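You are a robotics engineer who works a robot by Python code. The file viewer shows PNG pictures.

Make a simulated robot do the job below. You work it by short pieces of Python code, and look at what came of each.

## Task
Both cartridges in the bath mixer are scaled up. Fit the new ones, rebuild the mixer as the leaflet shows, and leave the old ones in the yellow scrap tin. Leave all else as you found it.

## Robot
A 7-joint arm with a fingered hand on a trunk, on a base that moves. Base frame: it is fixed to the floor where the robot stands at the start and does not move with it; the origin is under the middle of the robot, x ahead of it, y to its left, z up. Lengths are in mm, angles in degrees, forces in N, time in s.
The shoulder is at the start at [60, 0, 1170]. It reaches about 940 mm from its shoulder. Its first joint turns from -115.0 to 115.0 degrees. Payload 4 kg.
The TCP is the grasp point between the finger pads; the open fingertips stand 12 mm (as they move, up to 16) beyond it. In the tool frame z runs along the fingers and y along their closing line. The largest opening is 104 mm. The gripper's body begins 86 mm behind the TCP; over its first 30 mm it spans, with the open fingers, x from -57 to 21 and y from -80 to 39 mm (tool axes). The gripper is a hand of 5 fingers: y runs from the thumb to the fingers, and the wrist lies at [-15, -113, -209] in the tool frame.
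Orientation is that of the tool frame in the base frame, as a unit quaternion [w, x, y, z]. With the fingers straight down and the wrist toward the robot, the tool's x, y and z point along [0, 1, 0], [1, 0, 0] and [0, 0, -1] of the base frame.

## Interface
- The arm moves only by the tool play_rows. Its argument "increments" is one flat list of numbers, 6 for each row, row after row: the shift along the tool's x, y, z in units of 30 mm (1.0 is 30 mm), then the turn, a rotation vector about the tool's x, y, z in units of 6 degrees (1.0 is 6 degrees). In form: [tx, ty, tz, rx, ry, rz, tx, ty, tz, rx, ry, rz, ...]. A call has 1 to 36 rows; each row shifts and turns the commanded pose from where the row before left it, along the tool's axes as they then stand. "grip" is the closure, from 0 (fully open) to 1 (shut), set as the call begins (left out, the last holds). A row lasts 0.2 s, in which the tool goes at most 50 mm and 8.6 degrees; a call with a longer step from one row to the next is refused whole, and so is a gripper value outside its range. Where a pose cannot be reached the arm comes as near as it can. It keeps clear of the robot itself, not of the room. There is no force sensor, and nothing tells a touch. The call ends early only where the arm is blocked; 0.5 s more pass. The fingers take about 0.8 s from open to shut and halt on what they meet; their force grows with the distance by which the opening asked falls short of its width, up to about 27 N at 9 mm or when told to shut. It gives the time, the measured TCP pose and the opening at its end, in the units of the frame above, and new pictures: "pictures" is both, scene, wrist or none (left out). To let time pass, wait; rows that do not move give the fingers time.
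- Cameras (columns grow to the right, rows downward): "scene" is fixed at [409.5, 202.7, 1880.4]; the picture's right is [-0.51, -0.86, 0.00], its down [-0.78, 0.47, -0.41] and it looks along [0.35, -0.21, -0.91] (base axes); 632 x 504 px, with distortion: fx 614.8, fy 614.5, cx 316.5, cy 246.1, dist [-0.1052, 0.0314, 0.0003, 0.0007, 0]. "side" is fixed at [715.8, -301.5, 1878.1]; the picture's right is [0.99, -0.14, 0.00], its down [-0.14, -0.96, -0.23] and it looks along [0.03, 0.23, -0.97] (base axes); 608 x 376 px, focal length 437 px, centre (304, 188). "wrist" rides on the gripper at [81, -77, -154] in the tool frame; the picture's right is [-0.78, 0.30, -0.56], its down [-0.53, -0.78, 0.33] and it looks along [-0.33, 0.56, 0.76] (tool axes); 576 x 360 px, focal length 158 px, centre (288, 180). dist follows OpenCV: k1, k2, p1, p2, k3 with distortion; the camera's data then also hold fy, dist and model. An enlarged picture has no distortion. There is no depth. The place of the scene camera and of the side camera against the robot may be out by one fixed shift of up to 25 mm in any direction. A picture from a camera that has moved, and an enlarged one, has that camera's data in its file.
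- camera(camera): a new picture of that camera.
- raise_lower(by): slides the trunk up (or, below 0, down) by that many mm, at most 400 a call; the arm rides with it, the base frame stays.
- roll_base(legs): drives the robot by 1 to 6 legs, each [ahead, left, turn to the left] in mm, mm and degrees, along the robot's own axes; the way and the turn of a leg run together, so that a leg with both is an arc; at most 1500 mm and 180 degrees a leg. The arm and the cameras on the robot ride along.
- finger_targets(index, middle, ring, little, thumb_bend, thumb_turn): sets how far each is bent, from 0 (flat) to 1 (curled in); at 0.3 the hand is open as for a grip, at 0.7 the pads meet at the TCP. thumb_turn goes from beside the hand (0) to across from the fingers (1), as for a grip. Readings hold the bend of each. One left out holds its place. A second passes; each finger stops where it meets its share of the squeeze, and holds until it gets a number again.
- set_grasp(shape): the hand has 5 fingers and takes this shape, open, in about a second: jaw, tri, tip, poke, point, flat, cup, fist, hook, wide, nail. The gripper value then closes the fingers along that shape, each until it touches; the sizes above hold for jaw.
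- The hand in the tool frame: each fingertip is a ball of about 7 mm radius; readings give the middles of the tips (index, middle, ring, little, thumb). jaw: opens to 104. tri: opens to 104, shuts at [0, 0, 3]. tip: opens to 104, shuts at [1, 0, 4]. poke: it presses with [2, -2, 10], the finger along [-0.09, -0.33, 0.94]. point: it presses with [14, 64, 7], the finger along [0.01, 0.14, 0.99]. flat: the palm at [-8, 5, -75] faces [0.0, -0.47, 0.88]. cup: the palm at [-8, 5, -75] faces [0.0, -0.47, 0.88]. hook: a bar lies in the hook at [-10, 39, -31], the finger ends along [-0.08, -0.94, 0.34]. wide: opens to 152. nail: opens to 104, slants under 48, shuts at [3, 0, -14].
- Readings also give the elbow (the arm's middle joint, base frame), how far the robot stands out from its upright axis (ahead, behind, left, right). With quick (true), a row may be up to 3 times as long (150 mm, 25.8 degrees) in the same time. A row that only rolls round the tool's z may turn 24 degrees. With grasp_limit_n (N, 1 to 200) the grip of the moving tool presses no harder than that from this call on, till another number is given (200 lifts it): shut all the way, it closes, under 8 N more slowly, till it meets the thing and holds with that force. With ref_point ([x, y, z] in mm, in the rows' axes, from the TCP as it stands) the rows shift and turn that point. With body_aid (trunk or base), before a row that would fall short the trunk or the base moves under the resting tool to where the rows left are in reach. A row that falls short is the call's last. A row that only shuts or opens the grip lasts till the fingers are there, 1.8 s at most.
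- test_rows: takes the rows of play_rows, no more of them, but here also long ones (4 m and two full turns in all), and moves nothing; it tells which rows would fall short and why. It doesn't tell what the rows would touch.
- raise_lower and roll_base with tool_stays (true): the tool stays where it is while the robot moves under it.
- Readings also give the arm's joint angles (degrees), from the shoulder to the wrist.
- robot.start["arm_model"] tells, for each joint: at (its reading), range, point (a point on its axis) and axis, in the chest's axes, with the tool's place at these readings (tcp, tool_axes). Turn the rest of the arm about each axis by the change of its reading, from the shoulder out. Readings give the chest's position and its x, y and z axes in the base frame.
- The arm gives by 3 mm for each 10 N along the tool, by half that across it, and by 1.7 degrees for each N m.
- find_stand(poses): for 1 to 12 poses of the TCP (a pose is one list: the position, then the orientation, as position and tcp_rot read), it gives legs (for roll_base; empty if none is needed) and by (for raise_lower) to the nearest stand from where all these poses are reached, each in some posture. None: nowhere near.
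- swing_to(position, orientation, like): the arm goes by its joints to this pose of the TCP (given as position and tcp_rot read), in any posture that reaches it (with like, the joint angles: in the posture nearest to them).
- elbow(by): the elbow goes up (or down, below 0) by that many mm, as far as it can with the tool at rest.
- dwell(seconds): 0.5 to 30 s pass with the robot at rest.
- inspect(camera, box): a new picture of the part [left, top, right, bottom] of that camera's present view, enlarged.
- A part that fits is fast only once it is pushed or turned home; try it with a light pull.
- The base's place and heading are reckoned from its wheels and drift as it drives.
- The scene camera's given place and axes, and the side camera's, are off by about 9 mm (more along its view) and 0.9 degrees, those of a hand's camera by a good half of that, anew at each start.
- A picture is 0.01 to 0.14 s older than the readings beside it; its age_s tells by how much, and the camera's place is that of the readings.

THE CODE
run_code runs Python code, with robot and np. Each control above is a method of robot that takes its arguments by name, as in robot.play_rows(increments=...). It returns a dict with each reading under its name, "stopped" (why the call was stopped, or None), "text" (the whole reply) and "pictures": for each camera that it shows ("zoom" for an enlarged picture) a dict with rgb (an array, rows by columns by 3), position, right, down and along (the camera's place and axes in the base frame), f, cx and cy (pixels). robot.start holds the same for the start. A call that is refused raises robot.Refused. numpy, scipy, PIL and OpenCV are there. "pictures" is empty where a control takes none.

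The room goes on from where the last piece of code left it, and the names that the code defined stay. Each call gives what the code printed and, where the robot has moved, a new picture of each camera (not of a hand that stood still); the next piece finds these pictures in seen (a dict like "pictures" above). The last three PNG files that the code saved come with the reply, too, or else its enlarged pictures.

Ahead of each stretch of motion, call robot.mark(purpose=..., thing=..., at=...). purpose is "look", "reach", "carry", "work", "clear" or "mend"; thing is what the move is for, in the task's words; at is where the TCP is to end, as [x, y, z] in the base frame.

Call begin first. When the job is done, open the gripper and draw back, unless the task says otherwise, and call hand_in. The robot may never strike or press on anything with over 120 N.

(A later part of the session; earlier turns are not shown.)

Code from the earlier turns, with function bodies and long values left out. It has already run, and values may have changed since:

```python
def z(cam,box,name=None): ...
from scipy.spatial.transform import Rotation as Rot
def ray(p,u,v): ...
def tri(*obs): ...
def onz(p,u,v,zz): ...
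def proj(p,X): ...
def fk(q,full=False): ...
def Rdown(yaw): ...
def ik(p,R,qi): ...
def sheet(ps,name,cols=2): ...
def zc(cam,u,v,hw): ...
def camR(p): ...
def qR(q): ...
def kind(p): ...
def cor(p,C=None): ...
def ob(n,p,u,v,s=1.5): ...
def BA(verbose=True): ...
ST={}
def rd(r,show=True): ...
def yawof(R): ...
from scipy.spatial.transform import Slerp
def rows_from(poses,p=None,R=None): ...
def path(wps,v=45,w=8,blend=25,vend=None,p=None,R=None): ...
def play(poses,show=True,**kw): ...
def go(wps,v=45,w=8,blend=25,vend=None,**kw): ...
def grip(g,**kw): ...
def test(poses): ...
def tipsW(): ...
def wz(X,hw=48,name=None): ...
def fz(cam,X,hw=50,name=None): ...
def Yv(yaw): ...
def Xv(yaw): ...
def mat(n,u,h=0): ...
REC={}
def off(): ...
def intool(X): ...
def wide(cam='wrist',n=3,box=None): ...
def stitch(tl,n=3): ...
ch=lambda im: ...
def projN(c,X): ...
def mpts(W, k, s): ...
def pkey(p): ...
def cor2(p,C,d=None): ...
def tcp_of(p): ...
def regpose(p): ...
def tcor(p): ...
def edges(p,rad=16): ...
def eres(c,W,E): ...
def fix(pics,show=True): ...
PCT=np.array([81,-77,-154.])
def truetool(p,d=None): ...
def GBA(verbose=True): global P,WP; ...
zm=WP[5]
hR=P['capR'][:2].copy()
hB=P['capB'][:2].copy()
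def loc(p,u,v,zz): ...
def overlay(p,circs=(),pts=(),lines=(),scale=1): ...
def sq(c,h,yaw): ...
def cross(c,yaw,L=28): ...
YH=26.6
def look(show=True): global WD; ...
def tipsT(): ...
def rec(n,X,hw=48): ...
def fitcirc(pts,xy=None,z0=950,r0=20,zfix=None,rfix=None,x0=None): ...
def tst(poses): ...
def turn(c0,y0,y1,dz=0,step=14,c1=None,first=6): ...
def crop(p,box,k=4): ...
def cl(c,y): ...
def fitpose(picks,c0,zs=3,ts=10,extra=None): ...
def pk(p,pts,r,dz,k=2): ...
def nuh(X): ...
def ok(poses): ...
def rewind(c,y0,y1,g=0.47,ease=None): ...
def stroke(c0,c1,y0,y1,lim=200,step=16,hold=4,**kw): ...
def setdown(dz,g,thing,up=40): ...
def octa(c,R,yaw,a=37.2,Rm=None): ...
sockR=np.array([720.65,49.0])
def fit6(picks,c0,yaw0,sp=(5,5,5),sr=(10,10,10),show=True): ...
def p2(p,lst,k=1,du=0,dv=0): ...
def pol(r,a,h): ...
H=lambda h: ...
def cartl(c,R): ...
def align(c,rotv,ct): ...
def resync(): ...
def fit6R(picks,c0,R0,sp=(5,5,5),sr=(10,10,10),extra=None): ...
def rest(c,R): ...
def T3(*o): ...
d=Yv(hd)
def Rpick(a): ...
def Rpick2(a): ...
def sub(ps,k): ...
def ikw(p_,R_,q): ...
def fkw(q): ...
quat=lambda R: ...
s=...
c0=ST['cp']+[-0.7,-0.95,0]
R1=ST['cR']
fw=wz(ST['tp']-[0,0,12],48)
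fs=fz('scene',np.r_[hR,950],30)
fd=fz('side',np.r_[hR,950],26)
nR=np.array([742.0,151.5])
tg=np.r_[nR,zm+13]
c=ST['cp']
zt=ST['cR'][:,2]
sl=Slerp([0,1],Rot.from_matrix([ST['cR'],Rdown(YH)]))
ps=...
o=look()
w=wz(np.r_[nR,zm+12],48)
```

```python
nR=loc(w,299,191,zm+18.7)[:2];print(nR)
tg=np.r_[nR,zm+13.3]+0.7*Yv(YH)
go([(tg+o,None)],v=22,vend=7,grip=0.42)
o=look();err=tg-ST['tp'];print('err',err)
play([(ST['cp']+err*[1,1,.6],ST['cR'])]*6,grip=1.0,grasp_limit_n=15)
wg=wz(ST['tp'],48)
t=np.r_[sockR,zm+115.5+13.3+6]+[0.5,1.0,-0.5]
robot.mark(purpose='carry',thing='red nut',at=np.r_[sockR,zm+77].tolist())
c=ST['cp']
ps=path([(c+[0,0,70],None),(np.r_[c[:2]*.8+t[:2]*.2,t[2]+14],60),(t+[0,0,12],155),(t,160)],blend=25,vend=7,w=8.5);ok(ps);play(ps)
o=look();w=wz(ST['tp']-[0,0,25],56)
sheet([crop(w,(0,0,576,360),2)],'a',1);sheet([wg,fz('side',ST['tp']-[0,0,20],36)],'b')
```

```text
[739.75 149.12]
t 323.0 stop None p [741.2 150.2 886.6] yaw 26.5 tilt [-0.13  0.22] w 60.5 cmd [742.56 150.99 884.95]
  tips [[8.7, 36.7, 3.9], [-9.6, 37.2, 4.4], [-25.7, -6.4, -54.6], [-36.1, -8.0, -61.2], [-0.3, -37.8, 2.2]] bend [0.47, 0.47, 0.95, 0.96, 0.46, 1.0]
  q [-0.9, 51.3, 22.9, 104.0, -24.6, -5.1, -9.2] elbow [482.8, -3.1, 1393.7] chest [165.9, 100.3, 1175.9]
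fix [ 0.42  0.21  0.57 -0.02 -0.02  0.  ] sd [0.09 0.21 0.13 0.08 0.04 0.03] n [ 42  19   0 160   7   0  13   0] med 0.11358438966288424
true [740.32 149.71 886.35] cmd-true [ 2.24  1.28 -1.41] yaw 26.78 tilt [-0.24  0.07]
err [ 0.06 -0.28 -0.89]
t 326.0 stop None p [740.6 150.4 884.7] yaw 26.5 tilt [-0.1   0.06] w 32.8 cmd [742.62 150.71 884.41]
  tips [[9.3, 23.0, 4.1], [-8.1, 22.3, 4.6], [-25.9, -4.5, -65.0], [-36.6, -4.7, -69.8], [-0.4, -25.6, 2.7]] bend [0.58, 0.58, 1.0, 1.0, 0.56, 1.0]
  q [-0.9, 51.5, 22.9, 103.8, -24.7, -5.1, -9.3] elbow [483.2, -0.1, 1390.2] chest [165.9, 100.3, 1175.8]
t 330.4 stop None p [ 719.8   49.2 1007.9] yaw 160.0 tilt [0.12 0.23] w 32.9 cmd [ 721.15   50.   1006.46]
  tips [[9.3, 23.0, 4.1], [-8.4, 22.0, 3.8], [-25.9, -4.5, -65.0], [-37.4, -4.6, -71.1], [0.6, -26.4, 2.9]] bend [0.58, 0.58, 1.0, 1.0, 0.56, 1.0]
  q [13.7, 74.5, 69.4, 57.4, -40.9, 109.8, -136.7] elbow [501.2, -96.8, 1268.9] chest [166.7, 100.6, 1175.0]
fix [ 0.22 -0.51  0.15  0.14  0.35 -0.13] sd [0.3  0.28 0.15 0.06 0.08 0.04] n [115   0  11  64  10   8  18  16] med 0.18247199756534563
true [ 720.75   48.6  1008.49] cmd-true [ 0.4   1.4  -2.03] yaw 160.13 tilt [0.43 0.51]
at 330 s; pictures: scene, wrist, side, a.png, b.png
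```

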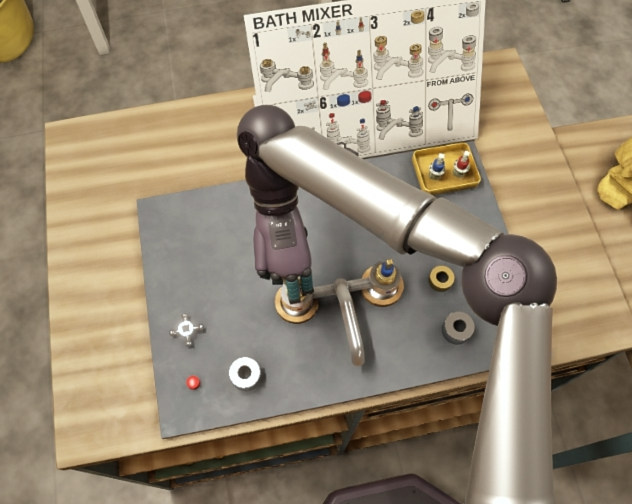

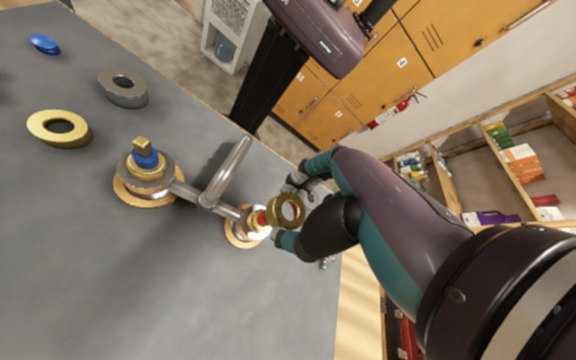

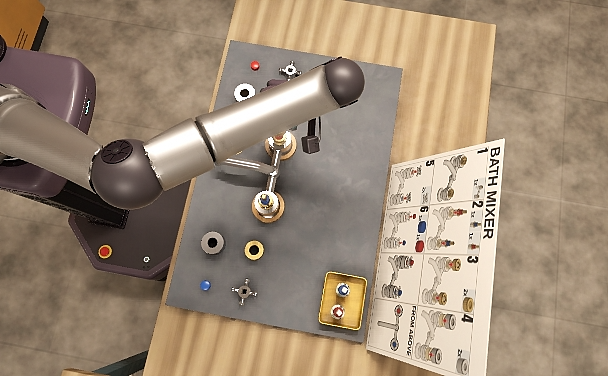

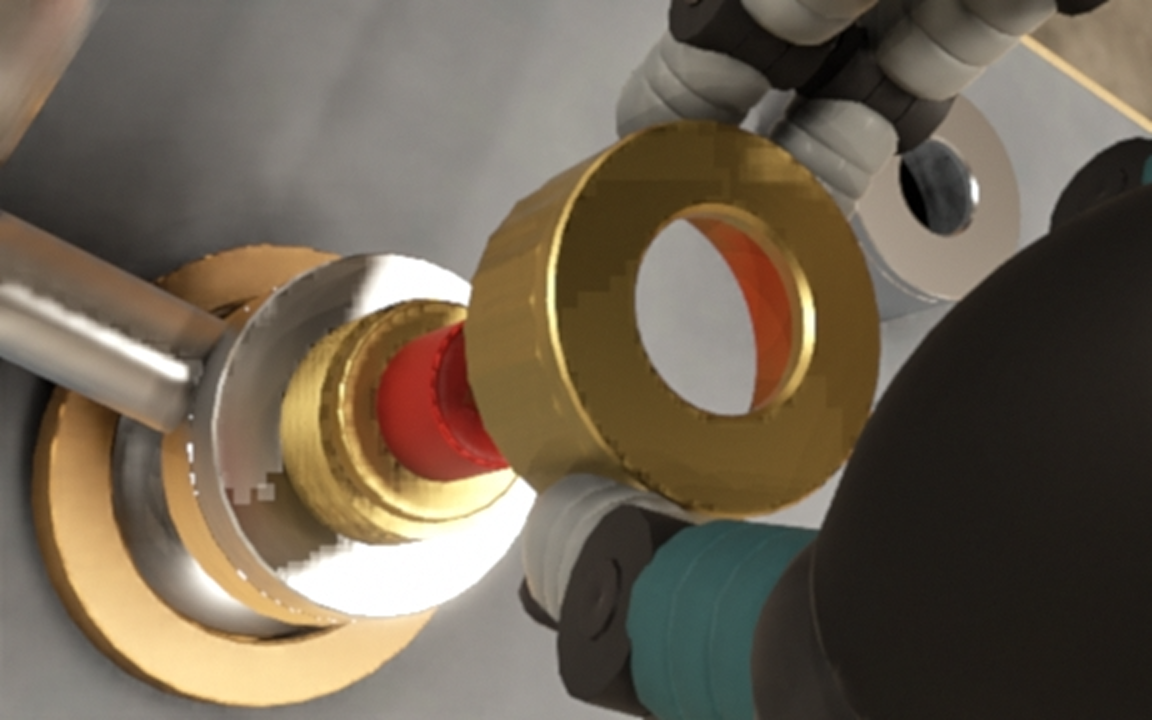

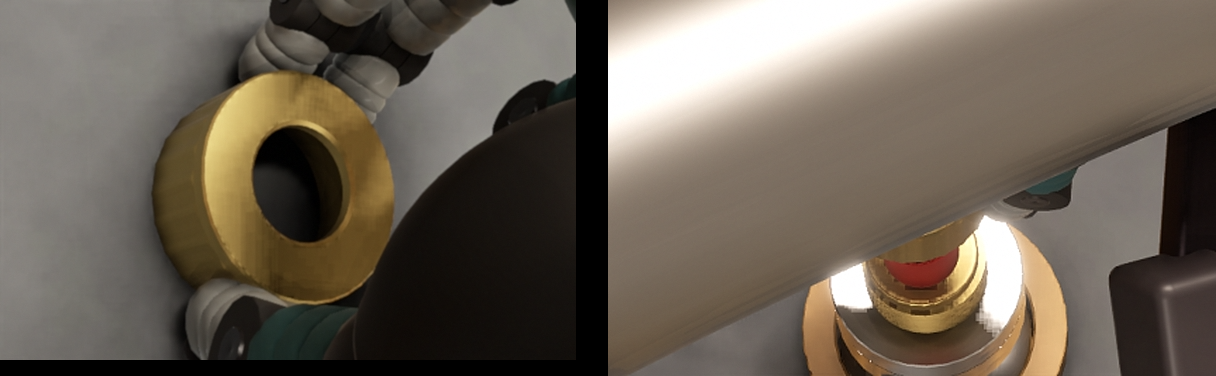

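```python
c,R=fitpose(pk(w,[(548,290),(566,200),(615,143),(700,120),(800,163),(862,250),(880,340),(858,440),(800,500),(740,517),(570,400),(620,470)],20.8,0)+pk(w,[(466,340),(488,243),(480,415),(520,201),(525,483)],20.8,-18.6),ST['tp']+[0,0,5.6],zs=.6)
print('body top',fitcirc([(w,u/2,v/2) for u,v in [(213,420),(236,330),(300,272),(385,253),(240,535),(300,595),(385,617),(470,588)]],None,zfix=zm+54.7,rfix=25.5))
print('collar bottom',fitcirc([(w,u/2,v/2) for u,v in [(378,405),(392,358),(398,460),(440,480)]],None,zfix=zm+73.6,rfix=10.2,x0=sockR))
```

```text
centre [ 721.42   47.39 1015.64] h 143.5 in tool [ 0.88 -0.96 -7.17] tilt [2.02 0.23] axis in tool (deg) [ 1.59 -0.28] sd [0.14 0.23 0.36 0.47 0.67] res [-0.29  0.13  0.16  0.11  0.14  0.19  0.09  0.19  0.07  0.01 -0.03  0.07
  0.11  0.02  0.32  0.03  0.19]
body top (25.5, 54.7, array([721.64,  48.28]), array([-0.22,  0.7 ,  0.47,  0.65, -0.12,  0.09,  0.5 ,  1.05]))
collar bottom (10.2, 73.6, array([720.88,  49.33]), array([-0.07, -0.02,  0.13, -0.1 ]))
at 330 s; pictures: none, as the robot has not moved
```

```python
c0=ST['cp']+[-0.4,0.8,0];z0=ST['tp'][2]
go([(c0-[0,0,40],None),(c0-[0,0,62],None)],v=14,vend=3,blend=0)
o=look();w=wz(np.r_[hR,949],48);print('descended',z0-ST['tp'][2])
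sheet([w,overlay(w,[(np.r_[sockR,zm+77.5],20.8),(np.r_[sockR,zm+82.5],20.8),(np.r_[sockR,zm+92.5],10.2)])],'a')
```

```text
t 332.1 stop None p [721.6  50.1 945.4] yaw 160.0 tilt [0.03 0.16] w 33.0 cmd [720.75  50.8  944.46]
  tips [[8.7, 21.9, 4.3], [-8.0, 21.9, 4.5], [-25.9, -4.5, -65.0], [-37.4, -4.6, -71.1], [0.0, -26.3, 2.7]] bend [0.59, 0.59, 1.0, 1.0, 0.56, 1.0]
  q [13.1, 79.2, 66.0, 58.0, -43.3, 104.3, -138.5] elbow [514.3, -99.3, 1239.3] chest [166.8, 100.4, 1175.2]
fix [ 1.21  0.11 -1.12  0.16  0.07 -0.04] sd [0.28 0.27 0.28 0.12 0.11 0.1 ] n [ 9  0  0 50  4  7 19 18] med 0.22216512876771438
true [720.26  49.48 946.48] cmd-true [ 0.49  1.32 -2.01] yaw 160.11 tilt [0.28 0.15]
descended 62.01642296745422
at 332 s; pictures: scene, wrist, side, a.png
```

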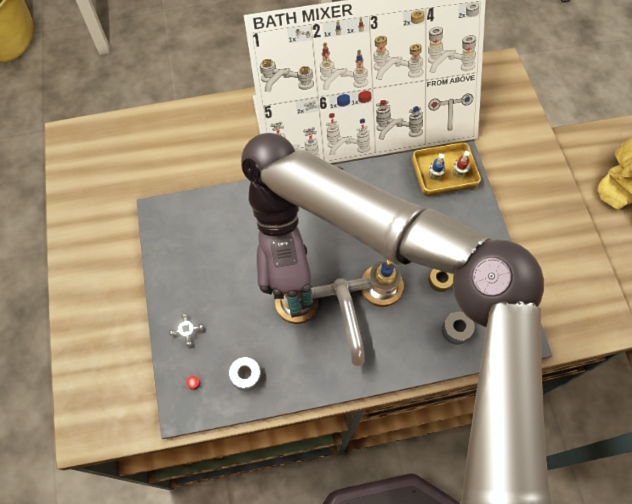

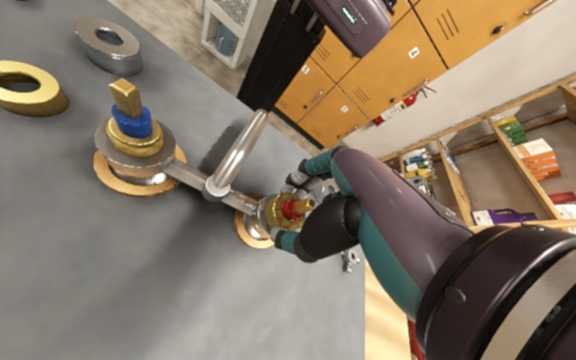

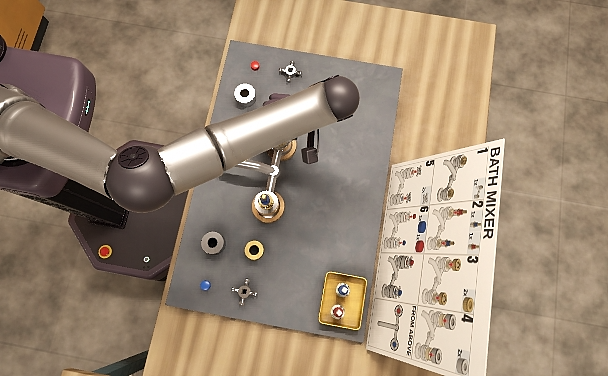

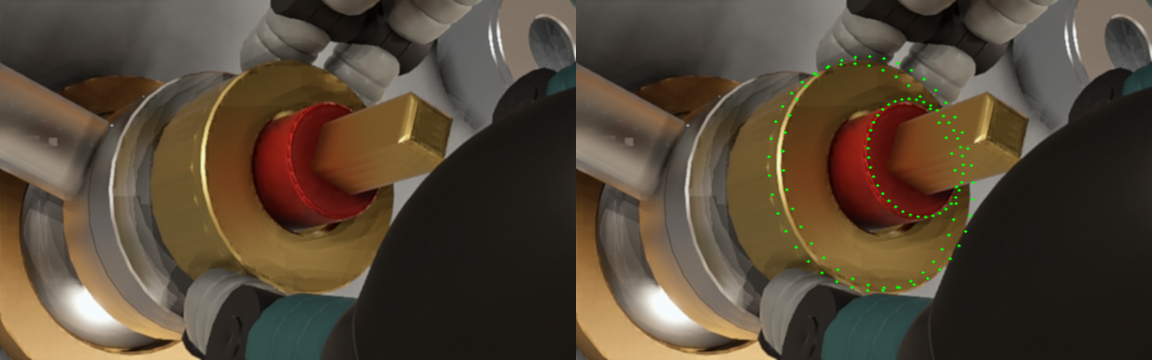

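```python
def turn2(axis,offf,z0,z1,y0,y1,step=16,first=6,ecc=(0,0),zlead=None):
    n=int(np.ceil(abs(y1-y0)/step))+1
    s=np.ones(n);s[0]=s[-1]=first/step;s=np.cumsum(s)/s.sum();out=[]
    for k in s:
        y=y0+(y1-y0)*k;R=Rdown(y)
        out.append((np.r_[np.array(axis)+offf(y)-(R@[ecc[0],ecc[1],0])[:2],z0+(z1-z0)*k],R))
    return out
offR=lambda y:np.array([0.5+1.5*np.cos(np.radians(y/2))**2,1.4])
axR=np.array([720.8,48.9])
zc=ST['cp'][2]
robot.mark(purpose='work',thing='red nut',at=np.r_[axR,zm+72].tolist())
ps=[(ST['cp']-[0,0,1.2],ST['cR']),(ST['cp']-[0,0,2.2],ST['cR'])]+turn2(axR,offR,zc-2.2,zc-3.4,160,-170,step=15,ecc=(0.5,-0.6));ok(ps)
play(ps,grip=1.0,grasp_limit_n=200)
o=look();w=wz(np.r_[hR,949],48)
sheet([w,overlay(w,[(np.r_[sockR,zm+77.5],20.8),(np.r_[sockR,zm+82.5],20.8),(np.r_[sockR,zm+92.5],10.2)])],'a')
```

```text
t 337.9 stop None p [720.7  50.4 944.9] yaw -169.7 tilt [-0.23 -0.1 ] w 28.6 cmd [720.63  50.69 941.06]
  tips [[9.6, 22.3, 4.2], [-8.1, 20.9, 2.6], [-25.9, -4.5, -65.0], [-37.4, -4.6, -71.1], [0.8, -26.3, 3.1]] bend [0.59, 0.6, 1.0, 1.0, 0.55, 1.0]
  q [-46.9, 81.6, -71.7, 59.7, 50.1, 107.7, 140.3] elbow [523.6, 248.7, 1227.9] chest [165.7, 102.5, 1172.4]
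fix [-0.7   1.44  0.15 -0.05  0.1   0.08] sd [0.2  0.25 0.25 0.08 0.13 0.08] n [ 1  0 18 48  2  8 21 20] med 0.14055873991020848
true [719.88  49.52 945.02] cmd-true [ 0.75  1.17 -3.96] yaw -169.46 tilt [-0.08  0.17]
at 338 s; pictures: scene, wrist, side, a.png
```

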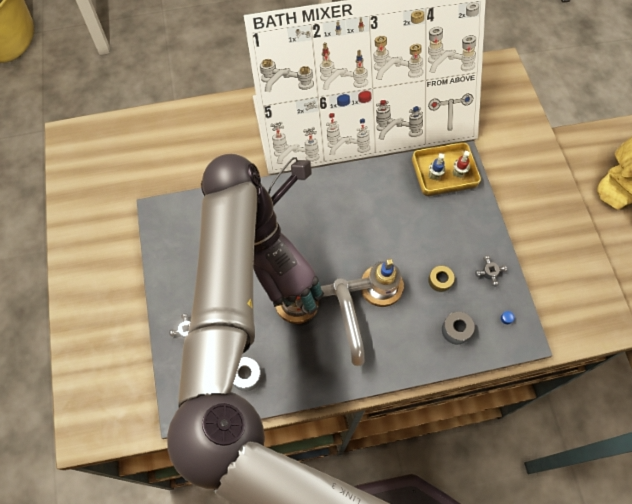

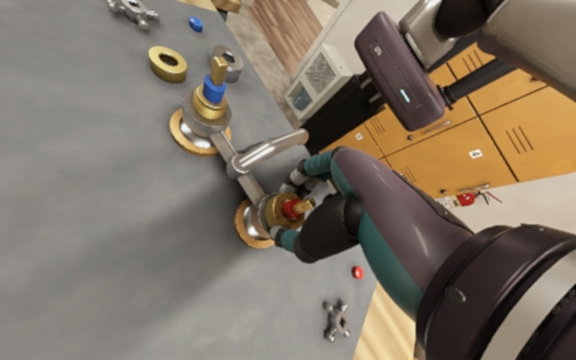

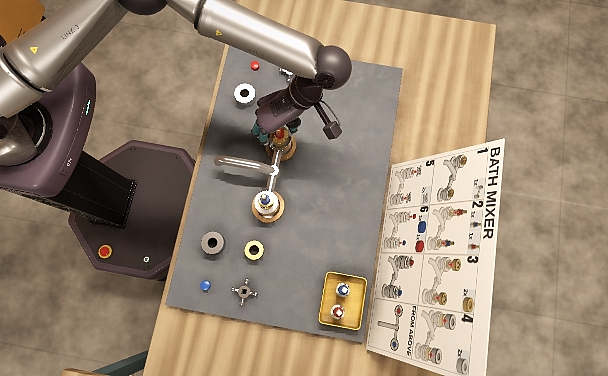

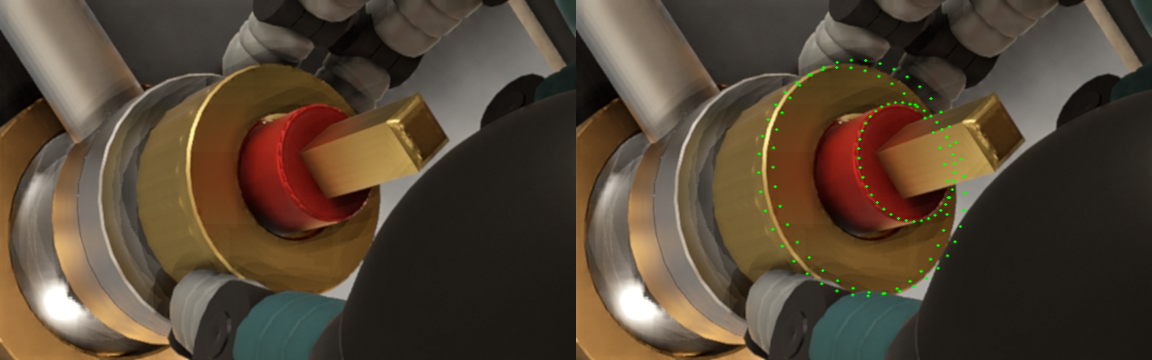

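```python
def rew2(axis,offf,z1,y0,y1,g=0.47,ease=0):
    p0=ST['cp']+[0,0,ease]
    ps=[(p0,ST['cR'])]*3+turn2(axis,offf,p0[2],z1,y0,y1,step=21,first=10);ok(ps)
    r=play(ps,grip=g,show=False);print(' back',ST['p'],r['joint angles'],r['width']);return r
def str2(axis,offf,z0,z1,y0,y1,lim=200,step=16,hold=4,first=6):
    ps=[(ST['cp'],ST['cR'])]*hold+turn2(axis,offf,z0,z1,y0,y1,step=step,first=first);ok(ps)
    return play(ps,grip=1.0,grasp_limit_n=lim) if hold else play(ps)
def rims(w):
    """row through the middle of the picture, for reading the rims"""
    return w
z1=zm+74.3-1.6
rew2(axR,offR,z1,-170,160,ease=2)
str2(axR,offR,z1,z1-1.6,160,-170)
o=look();w=wz(np.r_[hR,945],48)
sheet([w,REC['nutR0']['w']],'a')
```

```text
back [720.5  50.  943.7] [13.4, 79.8, 67.0, 57.8, -44.1, 104.7, -138.3] 55.2
t 349.8 stop None p [721.3  48.4 943.9] yaw -170.3 tilt [-0.24 -0.1 ] w 29.3 cmd [721.31  50.3  943.26]
  tips [[9.3, 20.8, 3.9], [-9.3, 21.2, 3.5], [-24.7, -3.6, -65.7], [-37.3, -4.8, -70.6], [-1.0, -26.3, 3.1]] bend [0.59, 0.59, 1.0, 1.0, 0.58, 1.0]
  q [-46.3, 80.1, -69.2, 59.6, 48.0, 106.9, 141.6] elbow [523.5, 244.5, 1230.0] chest [165.8, 101.7, 1170.2]
fix [ 0.22 -0.27 -0.07 -0.    0.08  0.03] sd [0.2  0.24 0.26 0.08 0.13 0.08] n [ 1  0 13 47  2  8 22 20] med 0.14943870515895133
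true [720.51  48.27 944.05] cmd-true [ 0.8   2.03 -0.78] yaw -170.06 tilt [-0.15  0.01]
at 350 s; pictures: scene, wrist, side, a.png
```

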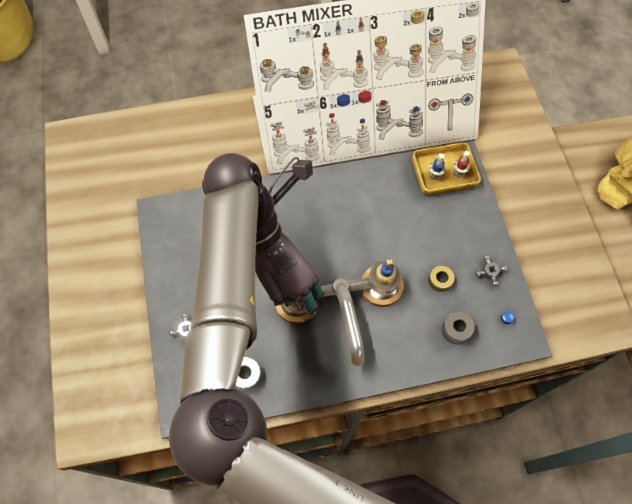

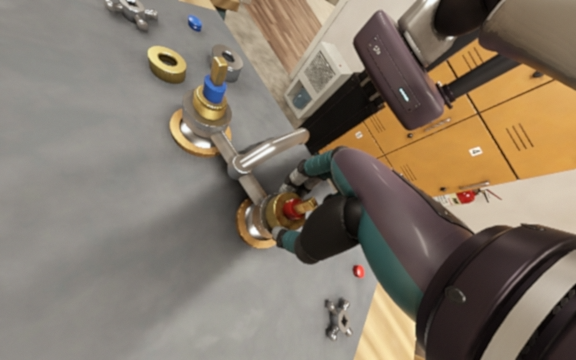

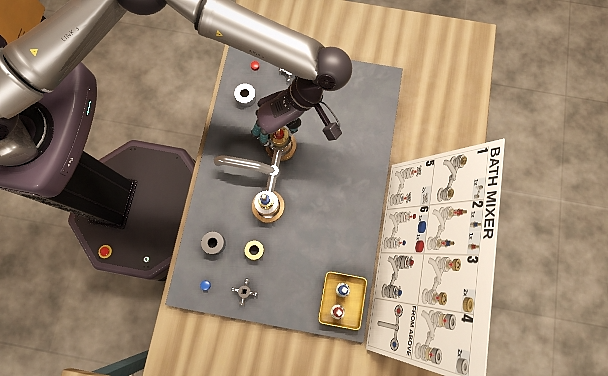

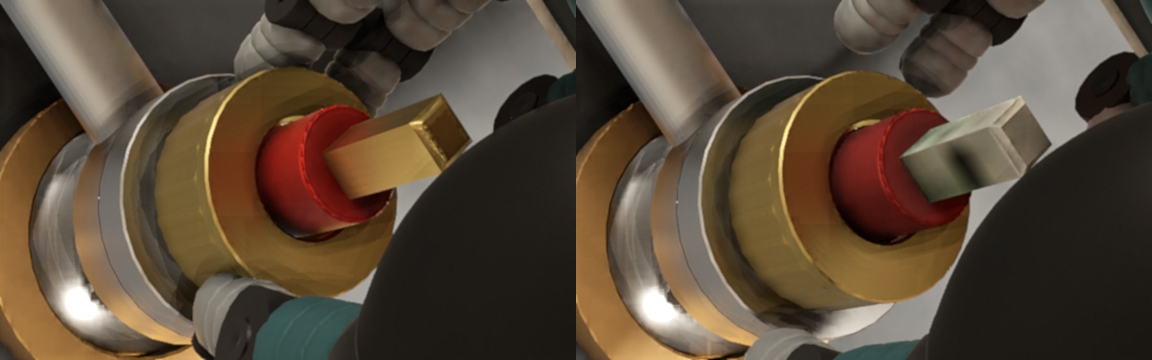

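```python
def strain(y):
    T=np.array(ST['r']['fingertips']);lag=(yawof(ST['R'])-y+180)%360-180
    print('  yaw',y,'lag %.1f'%lag,'tip x',T[[0,1,4],0],'y',T[[0,1,4],1]);return lag,T
z1=zm+73.0-1.0
rew2(axR,offR,z1,-170,160)
str2(axR,offR,z1,z1-1.0,160,-70);strain(-70)
for y0,y1 in((-70,-105),(-105,-140),(-140,-172)):
    play(turn2(axR,offR,ST['cp'][2],ST['cp'][2]-0.15,y0,y1,step=10,first=7),show=False);lag,T=strain(y1)
    if lag>1.0 or abs(T[4,0])>3: break
o=look();w=wz(np.r_[hR,945],48)
sheet([w,REC['nutR0']['w']],'a')
```

```text
back [721.3  49.9 943.6] [13.7, 81.4, 69.9, 57.7, -46.7, 105.9, -137.0] 55.4
t 361.2 stop None p [722.1  48.6 944.3] yaw -70.1 tilt [-0.23 -0.04] w 29.0 cmd [722.31  50.3  943.16]
  tips [[9.4, 22.4, 4.3], [-10.8, 20.9, 2.5], [-25.7, -4.5, -65.6], [-37.4, -4.9, -71.1], [1.0, -24.6, 3.1]] bend [0.58, 0.59, 1.0, 1.0, 0.55, 1.0]
  q [-71.4, 67.6, -66.1, 99.4, 36.3, 36.7, 55.3] elbow [415.0, 340.9, 1304.1] chest [164.6, 101.1, 1171.4]
  yaw -70 lag -0.1 tip x [  9.4 -10.8   1. ] y [ 22.4  20.9 -24.6]
  yaw -105 lag -0.2 tip x [ 9.4 -9.6  1. ] y [ 22.4  21.9 -24.6]
  yaw -140 lag -0.1 tip x [ 9.4 -9.6  0.7] y [ 22.4  21.9 -25. ]
  yaw -172 lag 0.1 tip x [ 9.4 -9.6 -1.3] y [ 22.4  21.9 -26.6]
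fix [ 0.85  0.21 -0.58  0.    0.06  0.16] sd [0.21 0.24 0.26 0.08 0.13 0.08] n [ 2  0  4 47  2  8 21 20] med 0.17207978353284512
true [720.3   48.17 943.33] cmd-true [ 1.01  2.13 -0.62] yaw -171.74 tilt [-0.22  0.17]
at 366 s; pictures: scene, wrist, side, a.png
```

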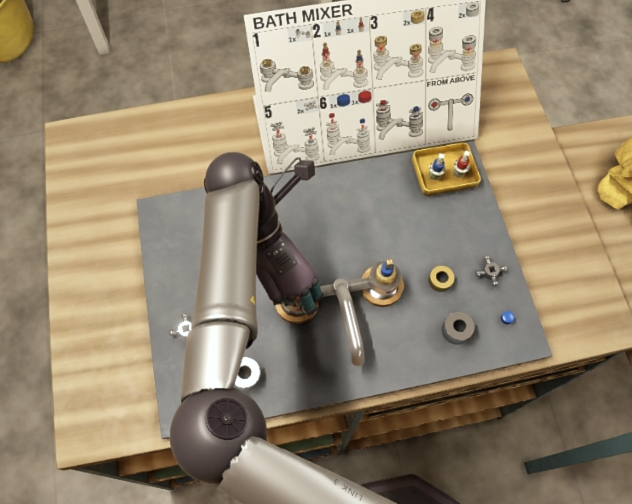

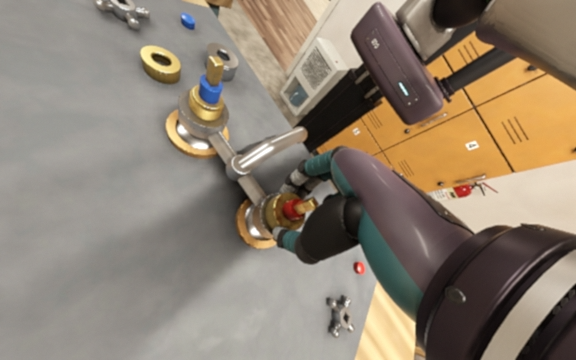

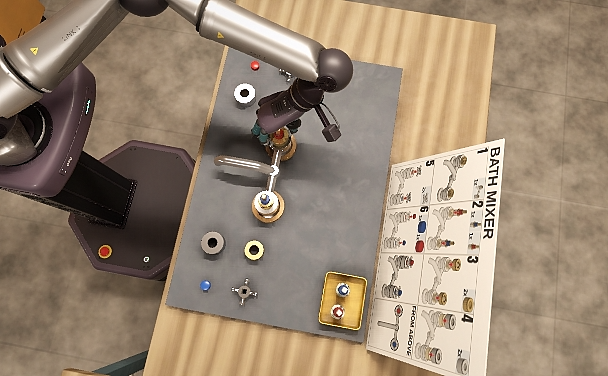

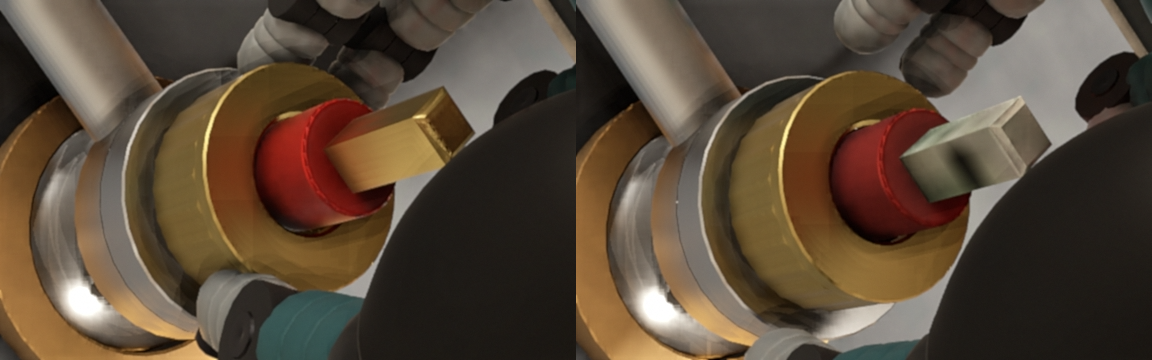

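```python
z1=zm+72.0-0.8
rew2(axR,offR,z1,-172,10)
str2(axR,offR,z1,z1-.1,10,-20,step=10,first=7);lag,T=strain(-20)
y0=-20
while y0>-165 and lag<0.7 and abs(T[4,0])<3:
    y1=y0-25
    play(turn2(axR,offR,ST['cp'][2],ST['cp'][2]-0.1,y0,y1,step=10,first=7),show=False);lag,T=strain(y1);y0=y1
o=look();w=wz(np.r_[hR,945],48)
sheet([w,REC['nutR0']['w']],'a')
```

```text
back [720.6  49.3 944.1] [7.7, 39.2, 20.3, 110.9, -29.1, -3.1, 5.1] 55.7
t 373.1 stop None p [721.1  49.7 944.1] yaw -19.8 tilt [0.09 0.07] w 28.9 cmd [722.75  50.3  943.26]
  tips [[9.6, 21.7, 4.3], [-10.1, 23.3, 4.2], [-24.9, -3.5, -64.6], [-37.2, -4.9, -70.7], [0.8, -25.3, 3.3]] bend [0.58, 0.58, 1.0, 1.0, 0.57, 1.0]
  q [-36.2, 39.1, -22.8, 112.5, -2.0, -3.9, 26.1] elbow [429.0, 149.7, 1443.4] chest [166.6, 101.7, 1174.0]
  yaw -20 lag 0.2 tip x [  9.6 -10.1   0.8] y [ 21.7  23.3 -25.3]
  yaw -45 lag 0.2 tip x [  9.6 -10.1   0.8] y [ 21.7  23.3 -25.3]
  yaw -70 lag 0.1 tip x [  9.6 -10.1   0.8] y [ 21.7  23.3 -25.3]
  yaw -95 lag 0.2 tip x [ 9.6 -7.5  0.8] y [ 21.7  22.9 -25.3]
  yaw -120 lag 0.6 tip x [ 9.6 -7.5 -1.1] y [ 21.7  22.9 -25.4]
  yaw -145 lag 0.8 tip x [ 9.6 -8.3 -2.6] y [ 21.7  24.1 -25.2]
fix [ 0.97 -0.14 -0.82 -0.05  0.06  0.15] sd [0.2  0.25 0.3  0.04 0.09 0.08] n [10  0 83  3  1  9 23 19] med 0.18354109328116117
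true [720.87  48.26 944.31] cmd-true [ 0.57  2.04 -1.55] yaw -143.83 tilt [-0.28  0.43]
at 380 s; pictures: scene, wrist, side, a.png
```

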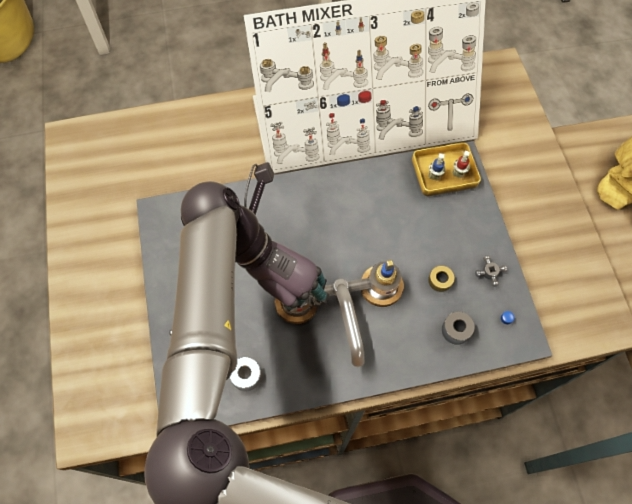

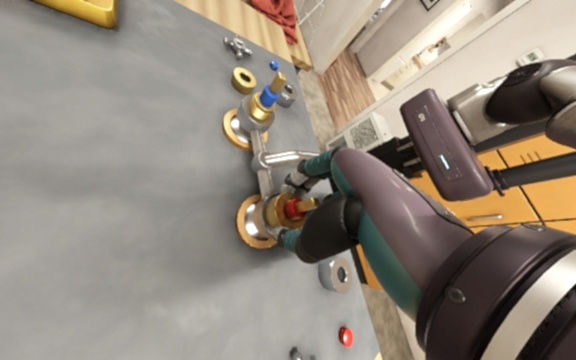

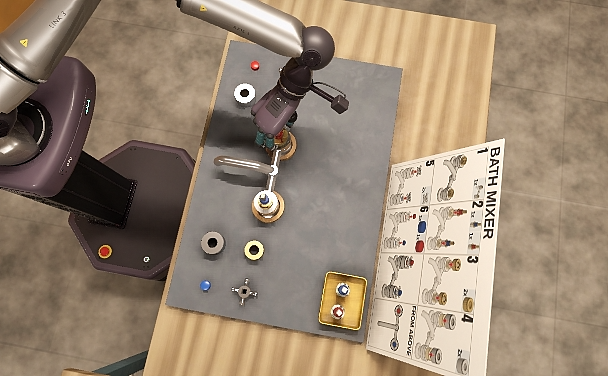

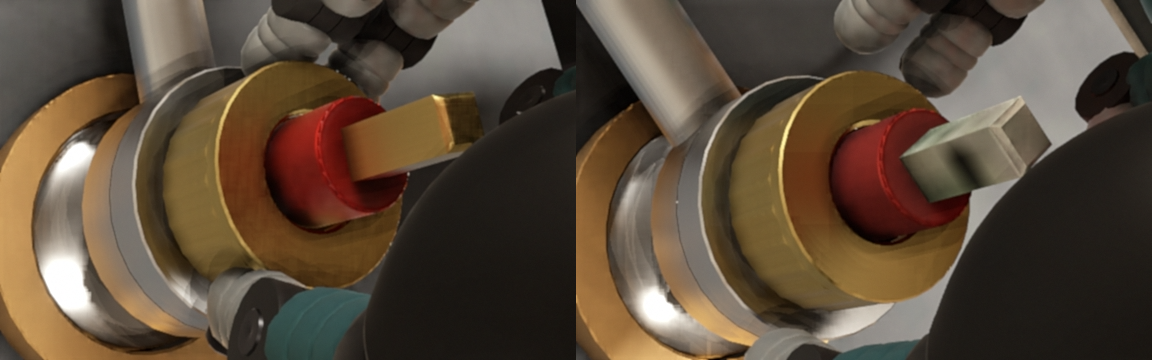

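```python
import inspect as _ins
print({k:(np.round(v,2) if isinstance(v,np.ndarray) else None) for k,v in ST.items() if k!='r'})
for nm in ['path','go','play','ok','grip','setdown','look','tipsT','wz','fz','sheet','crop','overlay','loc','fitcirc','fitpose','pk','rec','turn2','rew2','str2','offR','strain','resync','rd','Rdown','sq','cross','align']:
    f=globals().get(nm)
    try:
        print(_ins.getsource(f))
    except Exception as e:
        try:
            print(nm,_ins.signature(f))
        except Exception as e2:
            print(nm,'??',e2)
print(list(REC.keys()))
```

```text
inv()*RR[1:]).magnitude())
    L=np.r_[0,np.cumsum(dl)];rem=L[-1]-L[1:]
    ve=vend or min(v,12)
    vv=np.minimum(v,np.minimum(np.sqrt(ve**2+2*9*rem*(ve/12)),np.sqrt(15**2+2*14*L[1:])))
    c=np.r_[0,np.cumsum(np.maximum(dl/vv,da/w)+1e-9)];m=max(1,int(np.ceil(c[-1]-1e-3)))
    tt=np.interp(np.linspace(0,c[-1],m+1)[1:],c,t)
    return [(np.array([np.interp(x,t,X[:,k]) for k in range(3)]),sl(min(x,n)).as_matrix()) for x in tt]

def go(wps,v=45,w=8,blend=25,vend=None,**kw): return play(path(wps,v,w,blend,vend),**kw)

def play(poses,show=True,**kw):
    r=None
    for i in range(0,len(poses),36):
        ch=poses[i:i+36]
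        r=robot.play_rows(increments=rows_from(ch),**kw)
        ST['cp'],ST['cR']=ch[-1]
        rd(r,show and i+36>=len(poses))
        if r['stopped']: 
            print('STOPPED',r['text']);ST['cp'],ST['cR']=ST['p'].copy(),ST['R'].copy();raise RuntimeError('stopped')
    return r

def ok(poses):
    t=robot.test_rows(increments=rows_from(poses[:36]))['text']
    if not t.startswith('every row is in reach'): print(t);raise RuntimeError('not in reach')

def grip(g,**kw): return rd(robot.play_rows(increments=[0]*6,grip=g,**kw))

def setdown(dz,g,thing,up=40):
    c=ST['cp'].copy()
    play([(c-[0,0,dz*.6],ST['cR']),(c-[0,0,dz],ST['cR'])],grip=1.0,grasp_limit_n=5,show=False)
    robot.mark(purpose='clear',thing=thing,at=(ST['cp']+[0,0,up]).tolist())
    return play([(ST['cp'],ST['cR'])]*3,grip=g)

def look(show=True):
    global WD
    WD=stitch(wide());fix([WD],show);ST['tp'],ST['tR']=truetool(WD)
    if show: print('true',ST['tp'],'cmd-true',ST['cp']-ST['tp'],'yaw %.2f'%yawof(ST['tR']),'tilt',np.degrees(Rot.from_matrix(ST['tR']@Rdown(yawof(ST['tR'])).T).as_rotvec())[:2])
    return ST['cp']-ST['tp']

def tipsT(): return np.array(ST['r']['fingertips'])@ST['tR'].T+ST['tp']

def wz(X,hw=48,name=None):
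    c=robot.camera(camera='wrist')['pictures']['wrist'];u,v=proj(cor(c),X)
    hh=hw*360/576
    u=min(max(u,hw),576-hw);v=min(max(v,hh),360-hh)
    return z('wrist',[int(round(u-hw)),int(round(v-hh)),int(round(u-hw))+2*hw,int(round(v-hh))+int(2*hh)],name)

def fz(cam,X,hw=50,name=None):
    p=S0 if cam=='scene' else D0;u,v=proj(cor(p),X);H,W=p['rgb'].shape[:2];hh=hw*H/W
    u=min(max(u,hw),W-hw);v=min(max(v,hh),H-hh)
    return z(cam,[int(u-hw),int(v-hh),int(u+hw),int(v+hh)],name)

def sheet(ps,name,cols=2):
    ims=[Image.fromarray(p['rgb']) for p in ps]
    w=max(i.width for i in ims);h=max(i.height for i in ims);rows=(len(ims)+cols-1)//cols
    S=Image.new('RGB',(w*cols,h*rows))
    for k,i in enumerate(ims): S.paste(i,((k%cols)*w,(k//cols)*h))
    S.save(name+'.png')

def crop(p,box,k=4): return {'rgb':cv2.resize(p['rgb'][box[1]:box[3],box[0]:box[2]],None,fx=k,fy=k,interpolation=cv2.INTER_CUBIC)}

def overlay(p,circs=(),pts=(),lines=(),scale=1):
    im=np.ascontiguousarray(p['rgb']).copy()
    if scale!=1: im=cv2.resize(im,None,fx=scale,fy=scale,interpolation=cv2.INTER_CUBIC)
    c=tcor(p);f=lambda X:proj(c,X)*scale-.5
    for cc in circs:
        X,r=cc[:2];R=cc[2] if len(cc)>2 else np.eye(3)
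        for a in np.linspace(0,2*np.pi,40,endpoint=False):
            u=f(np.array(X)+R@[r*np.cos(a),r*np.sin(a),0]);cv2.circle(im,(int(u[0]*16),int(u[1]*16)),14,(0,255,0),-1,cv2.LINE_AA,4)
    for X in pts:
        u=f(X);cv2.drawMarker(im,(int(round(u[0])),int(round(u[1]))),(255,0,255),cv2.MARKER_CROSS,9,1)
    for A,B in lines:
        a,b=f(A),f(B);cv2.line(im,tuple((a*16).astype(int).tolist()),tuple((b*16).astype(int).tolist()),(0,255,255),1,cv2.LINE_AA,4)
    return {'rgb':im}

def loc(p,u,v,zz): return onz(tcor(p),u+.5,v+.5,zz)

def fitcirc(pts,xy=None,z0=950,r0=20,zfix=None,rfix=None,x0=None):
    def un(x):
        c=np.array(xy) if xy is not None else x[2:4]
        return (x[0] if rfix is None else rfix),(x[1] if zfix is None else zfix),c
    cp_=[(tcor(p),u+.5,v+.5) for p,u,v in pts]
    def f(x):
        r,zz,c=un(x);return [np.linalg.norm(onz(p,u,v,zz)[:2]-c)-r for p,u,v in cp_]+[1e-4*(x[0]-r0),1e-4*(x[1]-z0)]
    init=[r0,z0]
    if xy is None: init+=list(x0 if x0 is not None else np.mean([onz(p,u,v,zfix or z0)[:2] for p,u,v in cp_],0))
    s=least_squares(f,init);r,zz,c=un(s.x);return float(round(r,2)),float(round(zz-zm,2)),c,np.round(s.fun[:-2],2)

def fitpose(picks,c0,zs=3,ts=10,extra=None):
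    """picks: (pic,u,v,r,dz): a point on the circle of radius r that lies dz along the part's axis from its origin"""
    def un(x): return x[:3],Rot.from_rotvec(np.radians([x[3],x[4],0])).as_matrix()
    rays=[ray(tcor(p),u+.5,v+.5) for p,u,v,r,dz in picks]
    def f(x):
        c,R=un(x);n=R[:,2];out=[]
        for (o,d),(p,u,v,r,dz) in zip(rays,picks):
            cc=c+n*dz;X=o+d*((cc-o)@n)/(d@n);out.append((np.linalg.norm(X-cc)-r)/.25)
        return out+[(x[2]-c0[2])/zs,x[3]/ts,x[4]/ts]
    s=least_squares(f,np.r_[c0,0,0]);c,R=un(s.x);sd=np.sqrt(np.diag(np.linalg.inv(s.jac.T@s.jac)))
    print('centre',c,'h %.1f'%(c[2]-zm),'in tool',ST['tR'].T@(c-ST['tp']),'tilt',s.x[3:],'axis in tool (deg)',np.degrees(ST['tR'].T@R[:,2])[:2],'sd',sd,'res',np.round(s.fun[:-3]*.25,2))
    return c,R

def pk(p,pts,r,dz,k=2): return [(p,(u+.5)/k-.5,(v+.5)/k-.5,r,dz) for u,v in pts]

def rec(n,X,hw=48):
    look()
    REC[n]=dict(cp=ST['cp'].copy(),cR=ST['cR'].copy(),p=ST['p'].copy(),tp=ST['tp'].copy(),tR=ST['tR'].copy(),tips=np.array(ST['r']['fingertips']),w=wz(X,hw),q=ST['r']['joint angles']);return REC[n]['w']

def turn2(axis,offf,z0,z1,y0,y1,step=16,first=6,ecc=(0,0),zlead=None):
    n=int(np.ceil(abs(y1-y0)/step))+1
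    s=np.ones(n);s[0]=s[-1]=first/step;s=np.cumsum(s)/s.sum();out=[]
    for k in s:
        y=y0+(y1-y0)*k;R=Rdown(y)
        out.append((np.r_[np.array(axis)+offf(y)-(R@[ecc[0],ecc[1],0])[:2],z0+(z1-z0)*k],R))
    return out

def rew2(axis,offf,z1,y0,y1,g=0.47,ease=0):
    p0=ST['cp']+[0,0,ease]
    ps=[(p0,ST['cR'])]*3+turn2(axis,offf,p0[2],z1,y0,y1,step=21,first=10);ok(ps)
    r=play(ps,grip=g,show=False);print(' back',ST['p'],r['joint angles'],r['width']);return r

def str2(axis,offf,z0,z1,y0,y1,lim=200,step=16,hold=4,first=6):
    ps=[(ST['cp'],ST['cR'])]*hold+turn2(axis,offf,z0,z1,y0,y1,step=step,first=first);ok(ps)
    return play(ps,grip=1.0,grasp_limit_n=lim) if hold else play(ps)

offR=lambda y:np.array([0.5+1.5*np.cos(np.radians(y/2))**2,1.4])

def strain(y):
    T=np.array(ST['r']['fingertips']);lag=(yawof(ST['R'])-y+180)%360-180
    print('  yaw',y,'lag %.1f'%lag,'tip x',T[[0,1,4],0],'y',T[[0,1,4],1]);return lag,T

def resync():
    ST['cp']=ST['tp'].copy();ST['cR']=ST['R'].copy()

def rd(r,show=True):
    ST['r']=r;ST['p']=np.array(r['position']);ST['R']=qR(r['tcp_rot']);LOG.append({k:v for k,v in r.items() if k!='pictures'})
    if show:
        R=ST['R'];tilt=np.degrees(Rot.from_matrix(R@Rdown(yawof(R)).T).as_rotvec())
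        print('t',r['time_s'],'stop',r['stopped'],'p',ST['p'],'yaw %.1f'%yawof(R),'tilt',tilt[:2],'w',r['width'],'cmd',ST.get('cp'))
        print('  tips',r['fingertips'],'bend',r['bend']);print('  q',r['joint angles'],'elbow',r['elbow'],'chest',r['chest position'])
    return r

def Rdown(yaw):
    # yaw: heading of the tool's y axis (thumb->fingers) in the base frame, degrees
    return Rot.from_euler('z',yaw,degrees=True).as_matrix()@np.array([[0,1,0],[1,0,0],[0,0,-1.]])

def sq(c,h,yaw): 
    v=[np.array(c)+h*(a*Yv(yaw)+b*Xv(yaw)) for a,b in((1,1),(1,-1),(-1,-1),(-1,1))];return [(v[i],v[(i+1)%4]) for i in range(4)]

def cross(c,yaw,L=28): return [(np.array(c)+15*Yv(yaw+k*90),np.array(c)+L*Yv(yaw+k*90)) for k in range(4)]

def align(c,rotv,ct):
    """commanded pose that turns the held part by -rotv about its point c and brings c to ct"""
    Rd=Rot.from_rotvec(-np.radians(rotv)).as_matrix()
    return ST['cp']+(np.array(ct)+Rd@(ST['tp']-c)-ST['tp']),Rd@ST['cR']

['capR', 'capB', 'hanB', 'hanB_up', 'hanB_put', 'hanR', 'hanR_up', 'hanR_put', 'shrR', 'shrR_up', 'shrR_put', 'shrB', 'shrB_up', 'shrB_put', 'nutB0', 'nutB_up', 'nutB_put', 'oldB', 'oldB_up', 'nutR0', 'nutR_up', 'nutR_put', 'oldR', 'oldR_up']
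at 380 s; pictures: none, as the robot has not moved
```

```python
print({k:(np.round(v,2).tolist() if isinstance(v,np.ndarray) else None) for k,v in ST.items() if k!='r'})
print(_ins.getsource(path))
print(ST['r']['text'])
for k,v in REC.items():
    print(k,'tp',np.round(v['tp'],1),'yaw %.1f'%yawof(v['tR']),'tips',np.round(v['tips'][[0,1,4]],1).tolist(),'q',v['q'])
s=robot.camera(camera='scene')['pictures']['scene'];d=robot.camera(camera='side')['pictures']['side']
sheet([s,d],'a',2)
look()
w=wz(np.array([720.8,48.9,zm+78]),48)
sheet([w,REC['nutR0']['w']],'b',2)
```

```text
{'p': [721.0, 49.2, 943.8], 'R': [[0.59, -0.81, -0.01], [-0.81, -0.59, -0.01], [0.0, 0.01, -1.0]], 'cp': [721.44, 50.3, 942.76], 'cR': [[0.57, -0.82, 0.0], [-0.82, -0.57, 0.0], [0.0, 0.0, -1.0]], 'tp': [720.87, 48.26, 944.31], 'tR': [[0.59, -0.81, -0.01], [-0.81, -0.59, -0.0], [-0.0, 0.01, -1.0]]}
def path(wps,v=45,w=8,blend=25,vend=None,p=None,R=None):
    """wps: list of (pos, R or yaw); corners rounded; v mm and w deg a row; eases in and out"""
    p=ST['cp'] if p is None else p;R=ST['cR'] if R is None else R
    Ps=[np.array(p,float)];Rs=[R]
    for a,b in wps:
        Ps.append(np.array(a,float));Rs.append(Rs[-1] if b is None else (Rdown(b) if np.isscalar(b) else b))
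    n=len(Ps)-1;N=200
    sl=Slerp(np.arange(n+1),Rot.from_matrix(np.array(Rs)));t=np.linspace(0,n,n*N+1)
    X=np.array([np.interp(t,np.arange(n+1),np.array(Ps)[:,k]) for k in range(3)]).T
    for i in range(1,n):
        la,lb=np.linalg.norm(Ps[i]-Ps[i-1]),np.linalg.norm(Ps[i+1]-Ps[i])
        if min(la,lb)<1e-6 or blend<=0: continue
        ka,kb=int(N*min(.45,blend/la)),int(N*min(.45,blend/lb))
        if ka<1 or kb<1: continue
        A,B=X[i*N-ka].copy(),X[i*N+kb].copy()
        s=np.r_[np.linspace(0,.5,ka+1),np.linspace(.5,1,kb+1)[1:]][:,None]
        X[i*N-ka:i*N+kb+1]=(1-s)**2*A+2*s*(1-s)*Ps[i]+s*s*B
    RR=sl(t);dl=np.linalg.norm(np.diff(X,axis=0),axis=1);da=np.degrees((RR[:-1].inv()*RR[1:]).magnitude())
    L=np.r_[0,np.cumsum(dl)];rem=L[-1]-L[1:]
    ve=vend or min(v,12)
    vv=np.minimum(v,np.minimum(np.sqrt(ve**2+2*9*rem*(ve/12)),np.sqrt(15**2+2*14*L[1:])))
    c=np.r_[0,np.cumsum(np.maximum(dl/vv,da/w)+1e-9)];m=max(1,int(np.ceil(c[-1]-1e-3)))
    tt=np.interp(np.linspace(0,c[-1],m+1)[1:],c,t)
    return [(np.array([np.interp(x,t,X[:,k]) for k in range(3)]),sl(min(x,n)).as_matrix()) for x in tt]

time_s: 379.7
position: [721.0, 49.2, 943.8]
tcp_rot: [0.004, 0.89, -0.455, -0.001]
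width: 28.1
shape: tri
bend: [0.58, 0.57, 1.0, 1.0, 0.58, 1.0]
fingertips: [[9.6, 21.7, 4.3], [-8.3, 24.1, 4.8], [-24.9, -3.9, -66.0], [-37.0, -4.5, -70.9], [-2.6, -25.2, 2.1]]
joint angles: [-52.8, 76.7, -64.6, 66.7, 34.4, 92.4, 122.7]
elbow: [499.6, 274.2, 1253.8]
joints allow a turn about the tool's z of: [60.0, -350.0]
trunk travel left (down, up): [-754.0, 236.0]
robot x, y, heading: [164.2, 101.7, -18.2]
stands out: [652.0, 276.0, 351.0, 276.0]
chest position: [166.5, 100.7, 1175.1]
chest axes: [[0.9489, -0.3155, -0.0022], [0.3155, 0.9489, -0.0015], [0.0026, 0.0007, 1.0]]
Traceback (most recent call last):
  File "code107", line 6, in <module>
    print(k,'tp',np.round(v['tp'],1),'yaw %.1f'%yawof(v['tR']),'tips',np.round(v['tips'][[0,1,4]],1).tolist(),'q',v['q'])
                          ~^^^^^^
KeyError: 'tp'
at 380 s; pictures: none, as the robot has not moved
```

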